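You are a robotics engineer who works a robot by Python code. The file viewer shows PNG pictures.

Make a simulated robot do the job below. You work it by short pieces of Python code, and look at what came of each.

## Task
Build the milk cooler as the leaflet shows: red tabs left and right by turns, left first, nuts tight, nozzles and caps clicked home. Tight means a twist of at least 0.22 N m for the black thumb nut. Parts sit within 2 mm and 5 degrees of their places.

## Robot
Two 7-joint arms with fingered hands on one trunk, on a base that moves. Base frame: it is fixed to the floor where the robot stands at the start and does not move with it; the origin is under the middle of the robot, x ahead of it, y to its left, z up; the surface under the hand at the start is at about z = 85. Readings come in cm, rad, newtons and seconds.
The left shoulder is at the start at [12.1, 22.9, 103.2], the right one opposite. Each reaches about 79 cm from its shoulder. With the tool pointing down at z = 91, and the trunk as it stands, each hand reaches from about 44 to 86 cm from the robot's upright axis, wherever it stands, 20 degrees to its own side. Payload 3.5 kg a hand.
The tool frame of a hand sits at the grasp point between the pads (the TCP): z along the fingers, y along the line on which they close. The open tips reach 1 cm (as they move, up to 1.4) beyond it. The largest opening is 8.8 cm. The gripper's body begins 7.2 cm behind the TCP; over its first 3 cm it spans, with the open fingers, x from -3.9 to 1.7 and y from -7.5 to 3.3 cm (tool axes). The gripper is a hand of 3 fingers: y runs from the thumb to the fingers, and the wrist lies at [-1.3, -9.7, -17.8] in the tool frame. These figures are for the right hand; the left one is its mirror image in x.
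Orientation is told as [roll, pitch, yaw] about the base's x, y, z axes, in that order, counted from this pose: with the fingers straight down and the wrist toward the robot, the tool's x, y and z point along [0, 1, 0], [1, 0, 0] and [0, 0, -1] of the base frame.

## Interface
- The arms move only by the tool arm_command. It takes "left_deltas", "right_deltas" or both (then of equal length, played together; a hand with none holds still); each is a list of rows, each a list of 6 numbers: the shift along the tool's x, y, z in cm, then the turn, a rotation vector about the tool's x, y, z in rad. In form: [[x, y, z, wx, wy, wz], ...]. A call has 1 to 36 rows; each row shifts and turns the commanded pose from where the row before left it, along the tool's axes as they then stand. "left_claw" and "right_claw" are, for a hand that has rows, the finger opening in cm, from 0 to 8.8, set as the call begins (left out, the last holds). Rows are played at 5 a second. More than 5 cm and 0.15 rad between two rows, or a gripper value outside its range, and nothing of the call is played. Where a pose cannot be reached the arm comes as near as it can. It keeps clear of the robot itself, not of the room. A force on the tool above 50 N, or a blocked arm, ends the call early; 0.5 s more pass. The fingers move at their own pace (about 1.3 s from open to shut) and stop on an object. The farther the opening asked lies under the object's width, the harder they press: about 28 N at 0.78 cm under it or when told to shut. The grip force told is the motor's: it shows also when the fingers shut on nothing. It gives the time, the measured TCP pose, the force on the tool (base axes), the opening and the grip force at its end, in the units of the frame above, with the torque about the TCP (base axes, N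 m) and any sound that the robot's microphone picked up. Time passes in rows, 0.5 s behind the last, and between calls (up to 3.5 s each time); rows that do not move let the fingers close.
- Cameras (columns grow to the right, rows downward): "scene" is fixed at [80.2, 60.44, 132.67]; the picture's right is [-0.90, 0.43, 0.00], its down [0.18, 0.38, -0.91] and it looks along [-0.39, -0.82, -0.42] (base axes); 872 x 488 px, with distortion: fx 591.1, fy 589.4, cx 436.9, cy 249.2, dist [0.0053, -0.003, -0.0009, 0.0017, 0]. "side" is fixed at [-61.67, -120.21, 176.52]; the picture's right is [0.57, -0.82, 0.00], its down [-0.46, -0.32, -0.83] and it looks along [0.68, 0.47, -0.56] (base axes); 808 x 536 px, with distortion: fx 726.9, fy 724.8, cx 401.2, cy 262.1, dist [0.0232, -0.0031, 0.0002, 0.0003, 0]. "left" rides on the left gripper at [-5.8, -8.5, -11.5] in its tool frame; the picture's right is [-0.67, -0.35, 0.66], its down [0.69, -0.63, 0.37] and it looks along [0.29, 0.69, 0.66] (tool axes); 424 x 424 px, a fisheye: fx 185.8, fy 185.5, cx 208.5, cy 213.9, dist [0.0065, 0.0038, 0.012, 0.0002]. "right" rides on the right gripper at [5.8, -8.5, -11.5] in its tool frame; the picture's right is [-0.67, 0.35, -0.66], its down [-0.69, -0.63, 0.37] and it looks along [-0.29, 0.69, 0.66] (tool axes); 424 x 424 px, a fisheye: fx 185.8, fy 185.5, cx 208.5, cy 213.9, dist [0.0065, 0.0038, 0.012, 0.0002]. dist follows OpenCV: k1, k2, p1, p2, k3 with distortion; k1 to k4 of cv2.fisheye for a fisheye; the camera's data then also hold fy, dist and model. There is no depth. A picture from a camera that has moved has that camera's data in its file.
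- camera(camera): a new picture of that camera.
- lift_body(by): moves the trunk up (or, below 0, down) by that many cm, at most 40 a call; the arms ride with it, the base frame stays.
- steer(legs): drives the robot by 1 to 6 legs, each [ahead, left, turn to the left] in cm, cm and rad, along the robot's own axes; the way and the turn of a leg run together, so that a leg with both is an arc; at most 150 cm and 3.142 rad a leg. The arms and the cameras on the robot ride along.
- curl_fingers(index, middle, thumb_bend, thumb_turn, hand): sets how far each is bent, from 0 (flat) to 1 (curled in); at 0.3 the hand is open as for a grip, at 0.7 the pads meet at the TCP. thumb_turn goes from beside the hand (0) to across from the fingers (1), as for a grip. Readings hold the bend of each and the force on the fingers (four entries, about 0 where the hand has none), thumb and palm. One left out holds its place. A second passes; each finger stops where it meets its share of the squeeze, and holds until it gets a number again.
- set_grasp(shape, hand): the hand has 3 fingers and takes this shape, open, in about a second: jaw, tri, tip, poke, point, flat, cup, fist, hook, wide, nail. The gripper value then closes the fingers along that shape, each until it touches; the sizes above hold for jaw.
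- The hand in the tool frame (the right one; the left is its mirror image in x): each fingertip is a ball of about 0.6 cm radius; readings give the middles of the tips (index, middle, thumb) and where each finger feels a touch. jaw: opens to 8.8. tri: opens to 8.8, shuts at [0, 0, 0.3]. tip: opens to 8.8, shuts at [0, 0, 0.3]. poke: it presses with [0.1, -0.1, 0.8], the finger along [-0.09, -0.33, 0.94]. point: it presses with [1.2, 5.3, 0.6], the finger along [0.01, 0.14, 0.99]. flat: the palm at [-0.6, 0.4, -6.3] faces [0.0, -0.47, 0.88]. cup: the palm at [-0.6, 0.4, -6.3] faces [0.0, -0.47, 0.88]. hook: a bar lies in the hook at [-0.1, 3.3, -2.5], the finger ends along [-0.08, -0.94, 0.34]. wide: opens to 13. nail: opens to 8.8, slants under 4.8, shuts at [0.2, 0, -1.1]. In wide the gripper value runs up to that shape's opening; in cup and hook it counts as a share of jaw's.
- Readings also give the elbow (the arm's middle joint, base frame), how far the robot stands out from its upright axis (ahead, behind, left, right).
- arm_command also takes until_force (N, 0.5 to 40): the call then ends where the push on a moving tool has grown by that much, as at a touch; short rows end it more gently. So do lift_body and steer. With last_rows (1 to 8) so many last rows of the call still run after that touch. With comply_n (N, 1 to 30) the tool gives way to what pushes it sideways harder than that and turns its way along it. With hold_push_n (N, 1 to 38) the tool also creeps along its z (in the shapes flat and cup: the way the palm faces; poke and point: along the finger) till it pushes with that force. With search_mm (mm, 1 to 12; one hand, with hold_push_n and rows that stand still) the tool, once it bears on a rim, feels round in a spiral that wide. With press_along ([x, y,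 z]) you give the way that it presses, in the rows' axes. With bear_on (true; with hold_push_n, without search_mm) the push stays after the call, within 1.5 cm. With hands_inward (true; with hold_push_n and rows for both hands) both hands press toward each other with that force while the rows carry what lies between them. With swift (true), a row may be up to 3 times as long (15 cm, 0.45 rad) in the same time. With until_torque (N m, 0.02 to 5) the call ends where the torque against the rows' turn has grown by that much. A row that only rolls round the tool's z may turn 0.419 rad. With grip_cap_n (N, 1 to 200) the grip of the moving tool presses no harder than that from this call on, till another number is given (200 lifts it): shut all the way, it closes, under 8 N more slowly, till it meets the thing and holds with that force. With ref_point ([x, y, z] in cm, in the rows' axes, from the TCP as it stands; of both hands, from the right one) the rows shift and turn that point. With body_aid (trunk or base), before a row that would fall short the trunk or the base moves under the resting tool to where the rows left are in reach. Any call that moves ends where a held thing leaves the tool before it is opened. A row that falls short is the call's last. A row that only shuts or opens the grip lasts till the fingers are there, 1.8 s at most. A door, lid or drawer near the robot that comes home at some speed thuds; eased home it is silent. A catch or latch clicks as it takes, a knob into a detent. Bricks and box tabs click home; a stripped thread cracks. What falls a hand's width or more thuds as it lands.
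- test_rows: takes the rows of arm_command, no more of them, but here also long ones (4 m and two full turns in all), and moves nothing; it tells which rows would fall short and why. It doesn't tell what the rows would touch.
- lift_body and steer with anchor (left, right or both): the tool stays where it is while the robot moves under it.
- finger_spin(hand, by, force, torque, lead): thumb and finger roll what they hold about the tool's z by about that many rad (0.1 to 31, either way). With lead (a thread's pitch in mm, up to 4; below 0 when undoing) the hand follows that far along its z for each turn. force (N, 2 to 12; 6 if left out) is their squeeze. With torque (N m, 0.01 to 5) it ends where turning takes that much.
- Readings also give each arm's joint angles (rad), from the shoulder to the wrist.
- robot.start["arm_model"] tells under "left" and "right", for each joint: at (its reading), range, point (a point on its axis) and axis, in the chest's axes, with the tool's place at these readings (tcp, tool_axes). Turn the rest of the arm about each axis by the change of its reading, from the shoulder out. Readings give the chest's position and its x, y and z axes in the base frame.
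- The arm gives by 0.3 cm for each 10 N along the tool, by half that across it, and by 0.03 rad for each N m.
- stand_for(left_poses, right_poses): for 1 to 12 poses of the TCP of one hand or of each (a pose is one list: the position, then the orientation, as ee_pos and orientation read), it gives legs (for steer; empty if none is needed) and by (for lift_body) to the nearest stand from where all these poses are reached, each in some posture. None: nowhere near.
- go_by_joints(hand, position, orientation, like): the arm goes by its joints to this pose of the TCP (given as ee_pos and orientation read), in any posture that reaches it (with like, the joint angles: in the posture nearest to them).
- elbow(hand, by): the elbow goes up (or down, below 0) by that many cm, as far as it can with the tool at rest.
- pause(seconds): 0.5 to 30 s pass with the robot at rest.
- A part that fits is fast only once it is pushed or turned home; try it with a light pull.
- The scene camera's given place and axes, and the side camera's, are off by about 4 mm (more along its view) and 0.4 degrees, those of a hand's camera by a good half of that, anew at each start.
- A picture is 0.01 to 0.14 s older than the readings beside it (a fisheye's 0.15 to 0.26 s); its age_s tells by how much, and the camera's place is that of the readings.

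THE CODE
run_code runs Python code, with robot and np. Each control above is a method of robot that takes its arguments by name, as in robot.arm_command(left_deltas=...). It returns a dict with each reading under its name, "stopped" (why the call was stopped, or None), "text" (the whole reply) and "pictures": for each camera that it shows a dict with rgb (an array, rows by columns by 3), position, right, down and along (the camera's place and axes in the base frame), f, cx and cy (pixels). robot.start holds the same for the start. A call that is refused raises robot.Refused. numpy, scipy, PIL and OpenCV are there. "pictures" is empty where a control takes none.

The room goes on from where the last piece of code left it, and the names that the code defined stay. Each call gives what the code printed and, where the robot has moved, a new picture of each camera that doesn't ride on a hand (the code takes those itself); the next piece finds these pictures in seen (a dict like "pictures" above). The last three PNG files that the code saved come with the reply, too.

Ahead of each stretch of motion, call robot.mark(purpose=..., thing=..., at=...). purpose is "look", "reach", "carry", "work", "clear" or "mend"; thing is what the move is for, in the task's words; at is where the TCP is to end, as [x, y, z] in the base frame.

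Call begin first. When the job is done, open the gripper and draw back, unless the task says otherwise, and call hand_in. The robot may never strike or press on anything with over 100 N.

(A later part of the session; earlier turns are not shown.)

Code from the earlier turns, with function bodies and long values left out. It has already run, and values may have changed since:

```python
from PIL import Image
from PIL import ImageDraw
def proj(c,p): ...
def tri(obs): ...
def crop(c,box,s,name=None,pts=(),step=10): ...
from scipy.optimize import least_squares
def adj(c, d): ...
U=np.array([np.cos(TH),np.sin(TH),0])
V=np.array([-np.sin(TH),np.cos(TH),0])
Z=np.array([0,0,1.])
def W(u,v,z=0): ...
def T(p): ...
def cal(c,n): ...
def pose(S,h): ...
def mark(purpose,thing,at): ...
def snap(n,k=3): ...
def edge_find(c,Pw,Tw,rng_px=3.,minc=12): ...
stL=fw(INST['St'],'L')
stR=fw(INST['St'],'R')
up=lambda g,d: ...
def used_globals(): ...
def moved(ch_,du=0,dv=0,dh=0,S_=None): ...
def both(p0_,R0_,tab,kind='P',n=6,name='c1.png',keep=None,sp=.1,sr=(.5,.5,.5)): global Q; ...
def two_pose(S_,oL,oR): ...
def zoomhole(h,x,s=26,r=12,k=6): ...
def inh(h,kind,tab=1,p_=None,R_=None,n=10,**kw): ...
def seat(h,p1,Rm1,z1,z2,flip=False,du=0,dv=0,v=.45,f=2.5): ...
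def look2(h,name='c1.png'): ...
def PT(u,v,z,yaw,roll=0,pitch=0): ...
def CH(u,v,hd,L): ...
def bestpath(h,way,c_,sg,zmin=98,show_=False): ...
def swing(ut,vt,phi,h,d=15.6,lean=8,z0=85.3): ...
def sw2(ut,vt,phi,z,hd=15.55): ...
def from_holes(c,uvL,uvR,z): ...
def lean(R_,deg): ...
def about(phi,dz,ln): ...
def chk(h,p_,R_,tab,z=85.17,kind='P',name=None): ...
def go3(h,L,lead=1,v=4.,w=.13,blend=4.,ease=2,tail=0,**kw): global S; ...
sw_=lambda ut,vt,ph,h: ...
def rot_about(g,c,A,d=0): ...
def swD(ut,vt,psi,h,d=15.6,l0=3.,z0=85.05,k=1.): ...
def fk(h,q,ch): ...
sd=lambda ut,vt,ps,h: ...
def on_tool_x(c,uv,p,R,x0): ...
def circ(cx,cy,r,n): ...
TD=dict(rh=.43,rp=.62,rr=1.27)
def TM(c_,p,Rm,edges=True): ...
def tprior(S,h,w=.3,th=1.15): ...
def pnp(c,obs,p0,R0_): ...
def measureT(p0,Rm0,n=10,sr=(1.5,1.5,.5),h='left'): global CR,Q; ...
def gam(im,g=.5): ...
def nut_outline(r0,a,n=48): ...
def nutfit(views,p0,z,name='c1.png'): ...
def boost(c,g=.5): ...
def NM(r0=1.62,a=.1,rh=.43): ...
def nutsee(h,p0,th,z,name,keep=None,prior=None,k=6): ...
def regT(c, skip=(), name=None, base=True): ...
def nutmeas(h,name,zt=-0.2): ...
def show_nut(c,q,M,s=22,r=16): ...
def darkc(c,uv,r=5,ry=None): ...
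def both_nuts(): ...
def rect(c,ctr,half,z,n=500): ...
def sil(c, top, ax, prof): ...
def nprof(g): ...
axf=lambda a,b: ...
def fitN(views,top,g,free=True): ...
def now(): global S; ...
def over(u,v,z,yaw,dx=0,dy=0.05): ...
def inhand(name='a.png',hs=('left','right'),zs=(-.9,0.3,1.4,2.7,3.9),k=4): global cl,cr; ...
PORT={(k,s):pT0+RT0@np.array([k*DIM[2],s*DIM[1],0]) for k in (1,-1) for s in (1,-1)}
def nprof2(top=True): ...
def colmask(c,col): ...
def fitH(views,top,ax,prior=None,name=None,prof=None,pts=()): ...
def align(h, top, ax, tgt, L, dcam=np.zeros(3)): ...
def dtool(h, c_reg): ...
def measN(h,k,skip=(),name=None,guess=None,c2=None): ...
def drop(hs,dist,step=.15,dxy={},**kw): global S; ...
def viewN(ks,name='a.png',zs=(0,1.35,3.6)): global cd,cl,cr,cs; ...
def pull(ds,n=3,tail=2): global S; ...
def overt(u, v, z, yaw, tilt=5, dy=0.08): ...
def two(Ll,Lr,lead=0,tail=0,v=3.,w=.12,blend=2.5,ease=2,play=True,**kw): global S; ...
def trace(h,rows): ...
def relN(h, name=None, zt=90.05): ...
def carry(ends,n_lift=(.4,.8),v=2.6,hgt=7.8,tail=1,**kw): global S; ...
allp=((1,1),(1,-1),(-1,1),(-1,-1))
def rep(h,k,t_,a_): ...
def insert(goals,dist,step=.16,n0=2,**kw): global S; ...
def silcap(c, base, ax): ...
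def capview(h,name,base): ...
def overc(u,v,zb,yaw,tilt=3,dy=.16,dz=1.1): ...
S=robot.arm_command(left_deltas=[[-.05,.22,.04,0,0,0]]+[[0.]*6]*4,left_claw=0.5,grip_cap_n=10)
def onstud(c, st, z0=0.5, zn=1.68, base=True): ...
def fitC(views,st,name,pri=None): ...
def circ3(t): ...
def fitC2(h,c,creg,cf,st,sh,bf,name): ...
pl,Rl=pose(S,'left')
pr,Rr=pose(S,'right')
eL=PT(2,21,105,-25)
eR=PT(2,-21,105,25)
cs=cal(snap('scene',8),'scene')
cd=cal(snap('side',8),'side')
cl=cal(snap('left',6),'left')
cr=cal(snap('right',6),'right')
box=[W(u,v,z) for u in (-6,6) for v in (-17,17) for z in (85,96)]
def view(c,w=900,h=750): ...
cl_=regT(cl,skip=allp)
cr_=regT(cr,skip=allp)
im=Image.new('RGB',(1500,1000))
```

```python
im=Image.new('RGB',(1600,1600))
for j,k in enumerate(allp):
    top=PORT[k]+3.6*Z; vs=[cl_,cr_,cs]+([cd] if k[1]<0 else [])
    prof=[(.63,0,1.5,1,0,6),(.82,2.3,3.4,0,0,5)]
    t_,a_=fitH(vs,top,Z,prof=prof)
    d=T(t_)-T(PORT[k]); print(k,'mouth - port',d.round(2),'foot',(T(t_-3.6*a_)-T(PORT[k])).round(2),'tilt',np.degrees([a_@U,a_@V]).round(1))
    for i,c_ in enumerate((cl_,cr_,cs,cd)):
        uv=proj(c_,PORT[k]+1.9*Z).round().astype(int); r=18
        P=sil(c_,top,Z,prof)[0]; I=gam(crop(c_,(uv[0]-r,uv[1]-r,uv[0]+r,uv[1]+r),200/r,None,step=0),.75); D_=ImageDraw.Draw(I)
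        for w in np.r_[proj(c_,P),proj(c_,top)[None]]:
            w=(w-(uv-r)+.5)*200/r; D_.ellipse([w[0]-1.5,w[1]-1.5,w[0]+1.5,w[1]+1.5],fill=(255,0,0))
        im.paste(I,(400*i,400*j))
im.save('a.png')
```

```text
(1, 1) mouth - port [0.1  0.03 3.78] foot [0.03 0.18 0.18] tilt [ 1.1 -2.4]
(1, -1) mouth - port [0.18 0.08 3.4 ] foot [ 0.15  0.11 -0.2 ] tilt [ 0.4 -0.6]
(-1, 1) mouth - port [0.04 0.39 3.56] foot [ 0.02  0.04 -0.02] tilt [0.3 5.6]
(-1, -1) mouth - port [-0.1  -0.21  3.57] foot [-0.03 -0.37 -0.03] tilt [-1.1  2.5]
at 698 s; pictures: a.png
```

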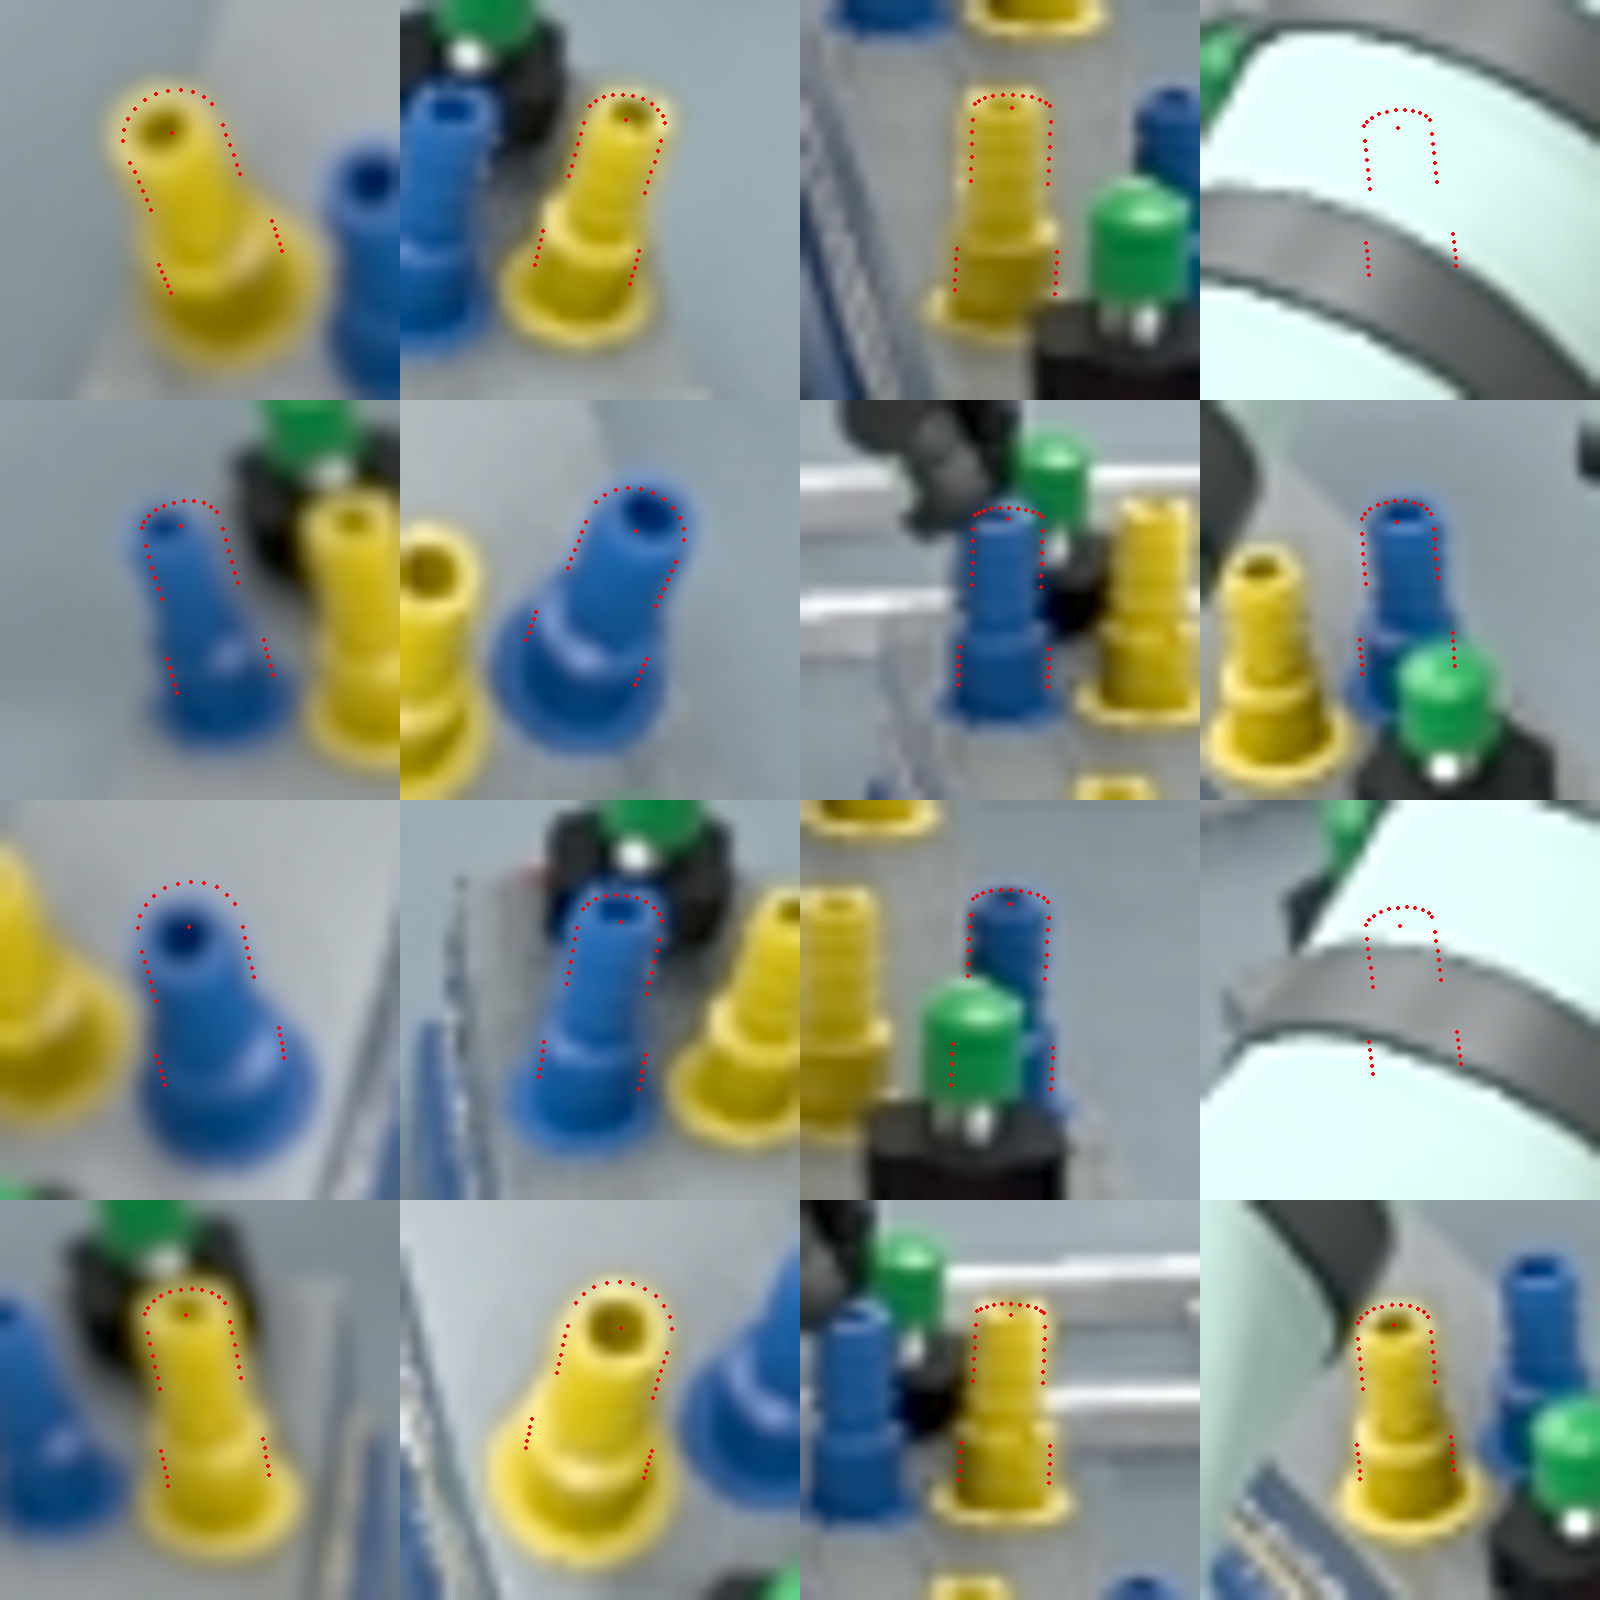

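```python
cs=cal(snap('scene',12),'scene'); cd=cal(snap('side',12),'side'); cl=cal(snap('left',12),'left'); cr=cal(snap('right',12),'right')
cl_=regT(cl,skip=allp); cr_=regT(cr,skip=allp)
from scipy.ndimage import gaussian_filter
def chroma(c,col):
    g=colmask(c,col).astype(np.float32); e=dict(c); e['rgb']=np.repeat(np.clip((g+10)*1.3,0,255)[...,None],3,2).astype(np.uint8); return e
def onring(c,k):
    P0=PORT[k]; w=c['position']-P0; w[2]=0; w/=np.linalg.norm(w); s=np.cross(Z,w); an=np.radians(np.linspace(-110,110,31))
    P=P0+TD['rr']*(np.cos(an)[:,None]*w+np.sin(an)[:,None]*s); Tn=-np.sin(an)[:,None]*w+np.cos(an)[:,None]*s
    d=np.zeros(6); dr=0
    for it in range(4):
        e,n,ok,b=edge_find(adj(c,d),P,Tn,1.5,6)
        f=lambda x:np.r_[(((proj(adj(c,np.r_[0,0,0,x[:2],0]),P0+(P-P0)*(1+x[2]))-e)*n).sum(1))[ok]/.25,x[:2]*c['f']/1.,x[2]/.03]
        x=least_squares(f,np.r_[d[3:5],dr],loss='cauchy',x_scale=[.003,.003,.03]).x; d[3:5]=x[:2]; dr=x[2]
    return adj(c,d),(proj(adj(c,d),P0)-proj(c,P0)).round(2)
def mouth(c,uv0,top):
    # blurred ellipse (the bore) on a flat rim, fitted to the brightness
    g=c['rgb'].astype(float).mean(2); J=np.c_[proj(c,top+.1*U)-proj(c,top),proj(c,top+.1*V)-proj(c,top)]*10; Ji=np.linalg.inv(J)
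    uv=np.array(uv0,float)
    for it in range(2):
        yy,xx=np.mgrid[int(uv[1])-7:int(uv[1])+9,int(uv[0])-7:int(uv[0])+9]; q=np.stack([xx-uv[0],yy-uv[1]],-1)@Ji.T; rr_=np.linalg.norm(q,axis=-1); m=(rr_<.52)|(np.hypot(xx-uv[0],yy-uv[1])<1.5)
        Y,X_=np.mgrid[yy.min()-.4:yy.max()+.5:.2,xx.min()-.4:xx.max()+.5:.2]
        def f(x):
            r_=np.linalg.norm(np.stack([X_-x[0],Y-x[1]],-1)@Ji.T,axis=-1); a=gaussian_filter(1/(1+np.exp(np.clip((r_-.36)/.02,-50,50))),abs(x[4])*5)[2::5,2::5][:g[yy,xx].shape[0],:g[yy,xx].shape[1]]
            return np.r_[(x[2]-x[3]*a-g[yy,xx])[m]/3,(x[4]-.8)/.2]
        x=least_squares(f,np.r_[uv,g[yy,xx][m].max(),40,.8]).x; uv=x[:2]
    return uv
G0={(1,1):[(-.9,-.3),(.4,-.7),(-.6,-.2),None],(1,-1):[(-1.6,0),(1.1,-1.4),(-.5,-.3),(.4,-.7)],(-1,1):[(-.4,.9),(-.2,-1.2),(-.1,-.1),None],(-1,-1):[(0,-.3),(-.3,0),(0,-.3),(-.1,-.1)]}
for k in allp:
    top=PORT[k]+3.6*Z; obs=[]; txt=[]
    for nm,c_,g_ in zip('LRsd',(cl_,cr_,cs,cd),G0[k]):
        if g_ is None: continue
        c2,sh=onring(c_,k) if not (nm=='s' and k==(-1,1)) and not (nm=='d' and k==(1,-1)) else (c_,None)
        uv=mouth(c_,proj(c_,top)+g_,top); obs.append((c2,uv)); txt.append((nm,sh,(uv-proj(c2,top)).round(2)))
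    t_,e=tri(obs); d=T(t_)-T(PORT[k])
    fz=lambda x:np.concatenate([(proj(c_,top+x[0]*U+x[1]*V+x[2]*Z)-uv)/.3 for c_,uv in obs]+[[(x[2]-.05)/.06]])
    x=least_squares(fz,np.zeros(3)).x
    print(k,'free',d.round(2),'seated',x.round(2),'lean',np.degrees(np.hypot(*x[:2])/3.65).round(1)); print('    ',txt)
```

```text
camera shift u,v,z -0.112 0.072 -0.029 rot mrad [ 0.3  1.1 -5.6] 117
camera shift u,v,z -0.112 -0.04 0.003 rot mrad [ 0.3  2.4 -2.5] 128
(1, 1) free [0.09 0.27 3.54] seated [ 0.09  0.29 -0.03] lean 4.8
     [('L', array([ 0.35, -2.14]), array([-1.22,  2.06])), ('R', array([-0.15, -0.02]), array([ 0.68, -0.52])), ('s', array([-1.04, -0.81]), array([0.28, 0.75]))]
(1, -1) free [ 0.78 -0.11  3.9 ] seated [ 0.62 -0.04  0.17] lean 9.8
     [('L', array([-0.22, -0.09]), array([-1.21,  0.33])), ('R', array([ 0.19, -0.07]), array([ 1.01, -1.27])), ('s', array([ 0.22, -0.17]), array([-13.01,  -5.59])), ('d', None, array([ 0.45, -0.76]))]
(-1, 1) free [0.01 0.18 3.69] seated [0.01 0.18 0.08] lean 2.9
     [('L', array([-0.03,  0.25]), array([-0.55,  0.84])), ('R', array([ 0.14, -0.01]), array([-0.32, -1.15])), ('s', None, array([-0.21, -0.19]))]
(-1, -1) free [-0.1  -0.06  3.74] seated [-0.09 -0.05  0.11] lean 1.6
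     [('L', array([-0.26,  0.13]), array([ 0.18, -0.68])), ('R', array([0.16, 0.09]), array([-0.5 ,  0.03])), ('s', array([-0.21,  0.07]), array([ 0.64, -0.97])), ('d', array([0.35, 0.24]), array([-0.31, -0.2 ]))]
at 698 s; pictures: none, as the robot has not moved
```

```python
for k in allp:
    top=PORT[k]+3.6*Z; obs=[]
    for nm,c_,g_ in zip('LRsd',(cl_,cr_,cs,cd),G0[k]):
        if g_ is None: continue
        c2,sh=onring(c_,k)
        if np.abs(sh).max()>.6 or (nm=='s' and k==(-1,1)) or (nm=='d' and k==(1,-1)): c2=c_
        uv=mouth(c_,proj(c_,top)+g_,top)
        if np.linalg.norm(uv-proj(c_,top)-g_)<1.2: obs.append((c2,uv,.25 if nm in 'LR' else .5))
    fz=lambda x:np.concatenate([(proj(c_,top+x[0]*U+x[1]*V+x[2]*Z)-uv)/s for c_,uv,s in obs])
    r_=least_squares(fz,np.zeros(3)); x=r_.x; sd=np.sqrt(np.diag(np.linalg.inv(r_.jac.T@r_.jac)))
    print(k,len(obs),'mouth offset',x.round(2),'+-',sd.round(2),'lean',np.degrees(np.hypot(*x[:2])/3.68).round(1),'resid',r_.fun.round(1))
```

```text
(1, 1) 3 mouth offset [0.11 0.05 0.06] +- [0.03 0.03 0.04] lean 1.8 resid [-0.3  0.  -0.2  0.2  0.4 -0.3]
(1, -1) 3 mouth offset [0.19 0.14 0.04] +- [0.03 0.03 0.04] lean 3.6 resid [-0.1 -0.  -0.1  0.   0.1 -0.1]
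(-1, 1) 3 mouth offset [-0.01  0.19  0.09] +- [0.03 0.03 0.04] lean 3.0 resid [ 0.4  0.1  1.  -0.1  0.9  0.2]
(-1, -1) 4 mouth offset [-0.08 -0.05  0.11] +- [0.03 0.03 0.04] lean 1.5 resid [ 0.9 -0.2  0.5 -0.3 -0.5  0.7 -0.  -0.1]
at 698 s; pictures: none, as the robot has not moved
```

Request:
hand_in()

```text
Handed in.
```

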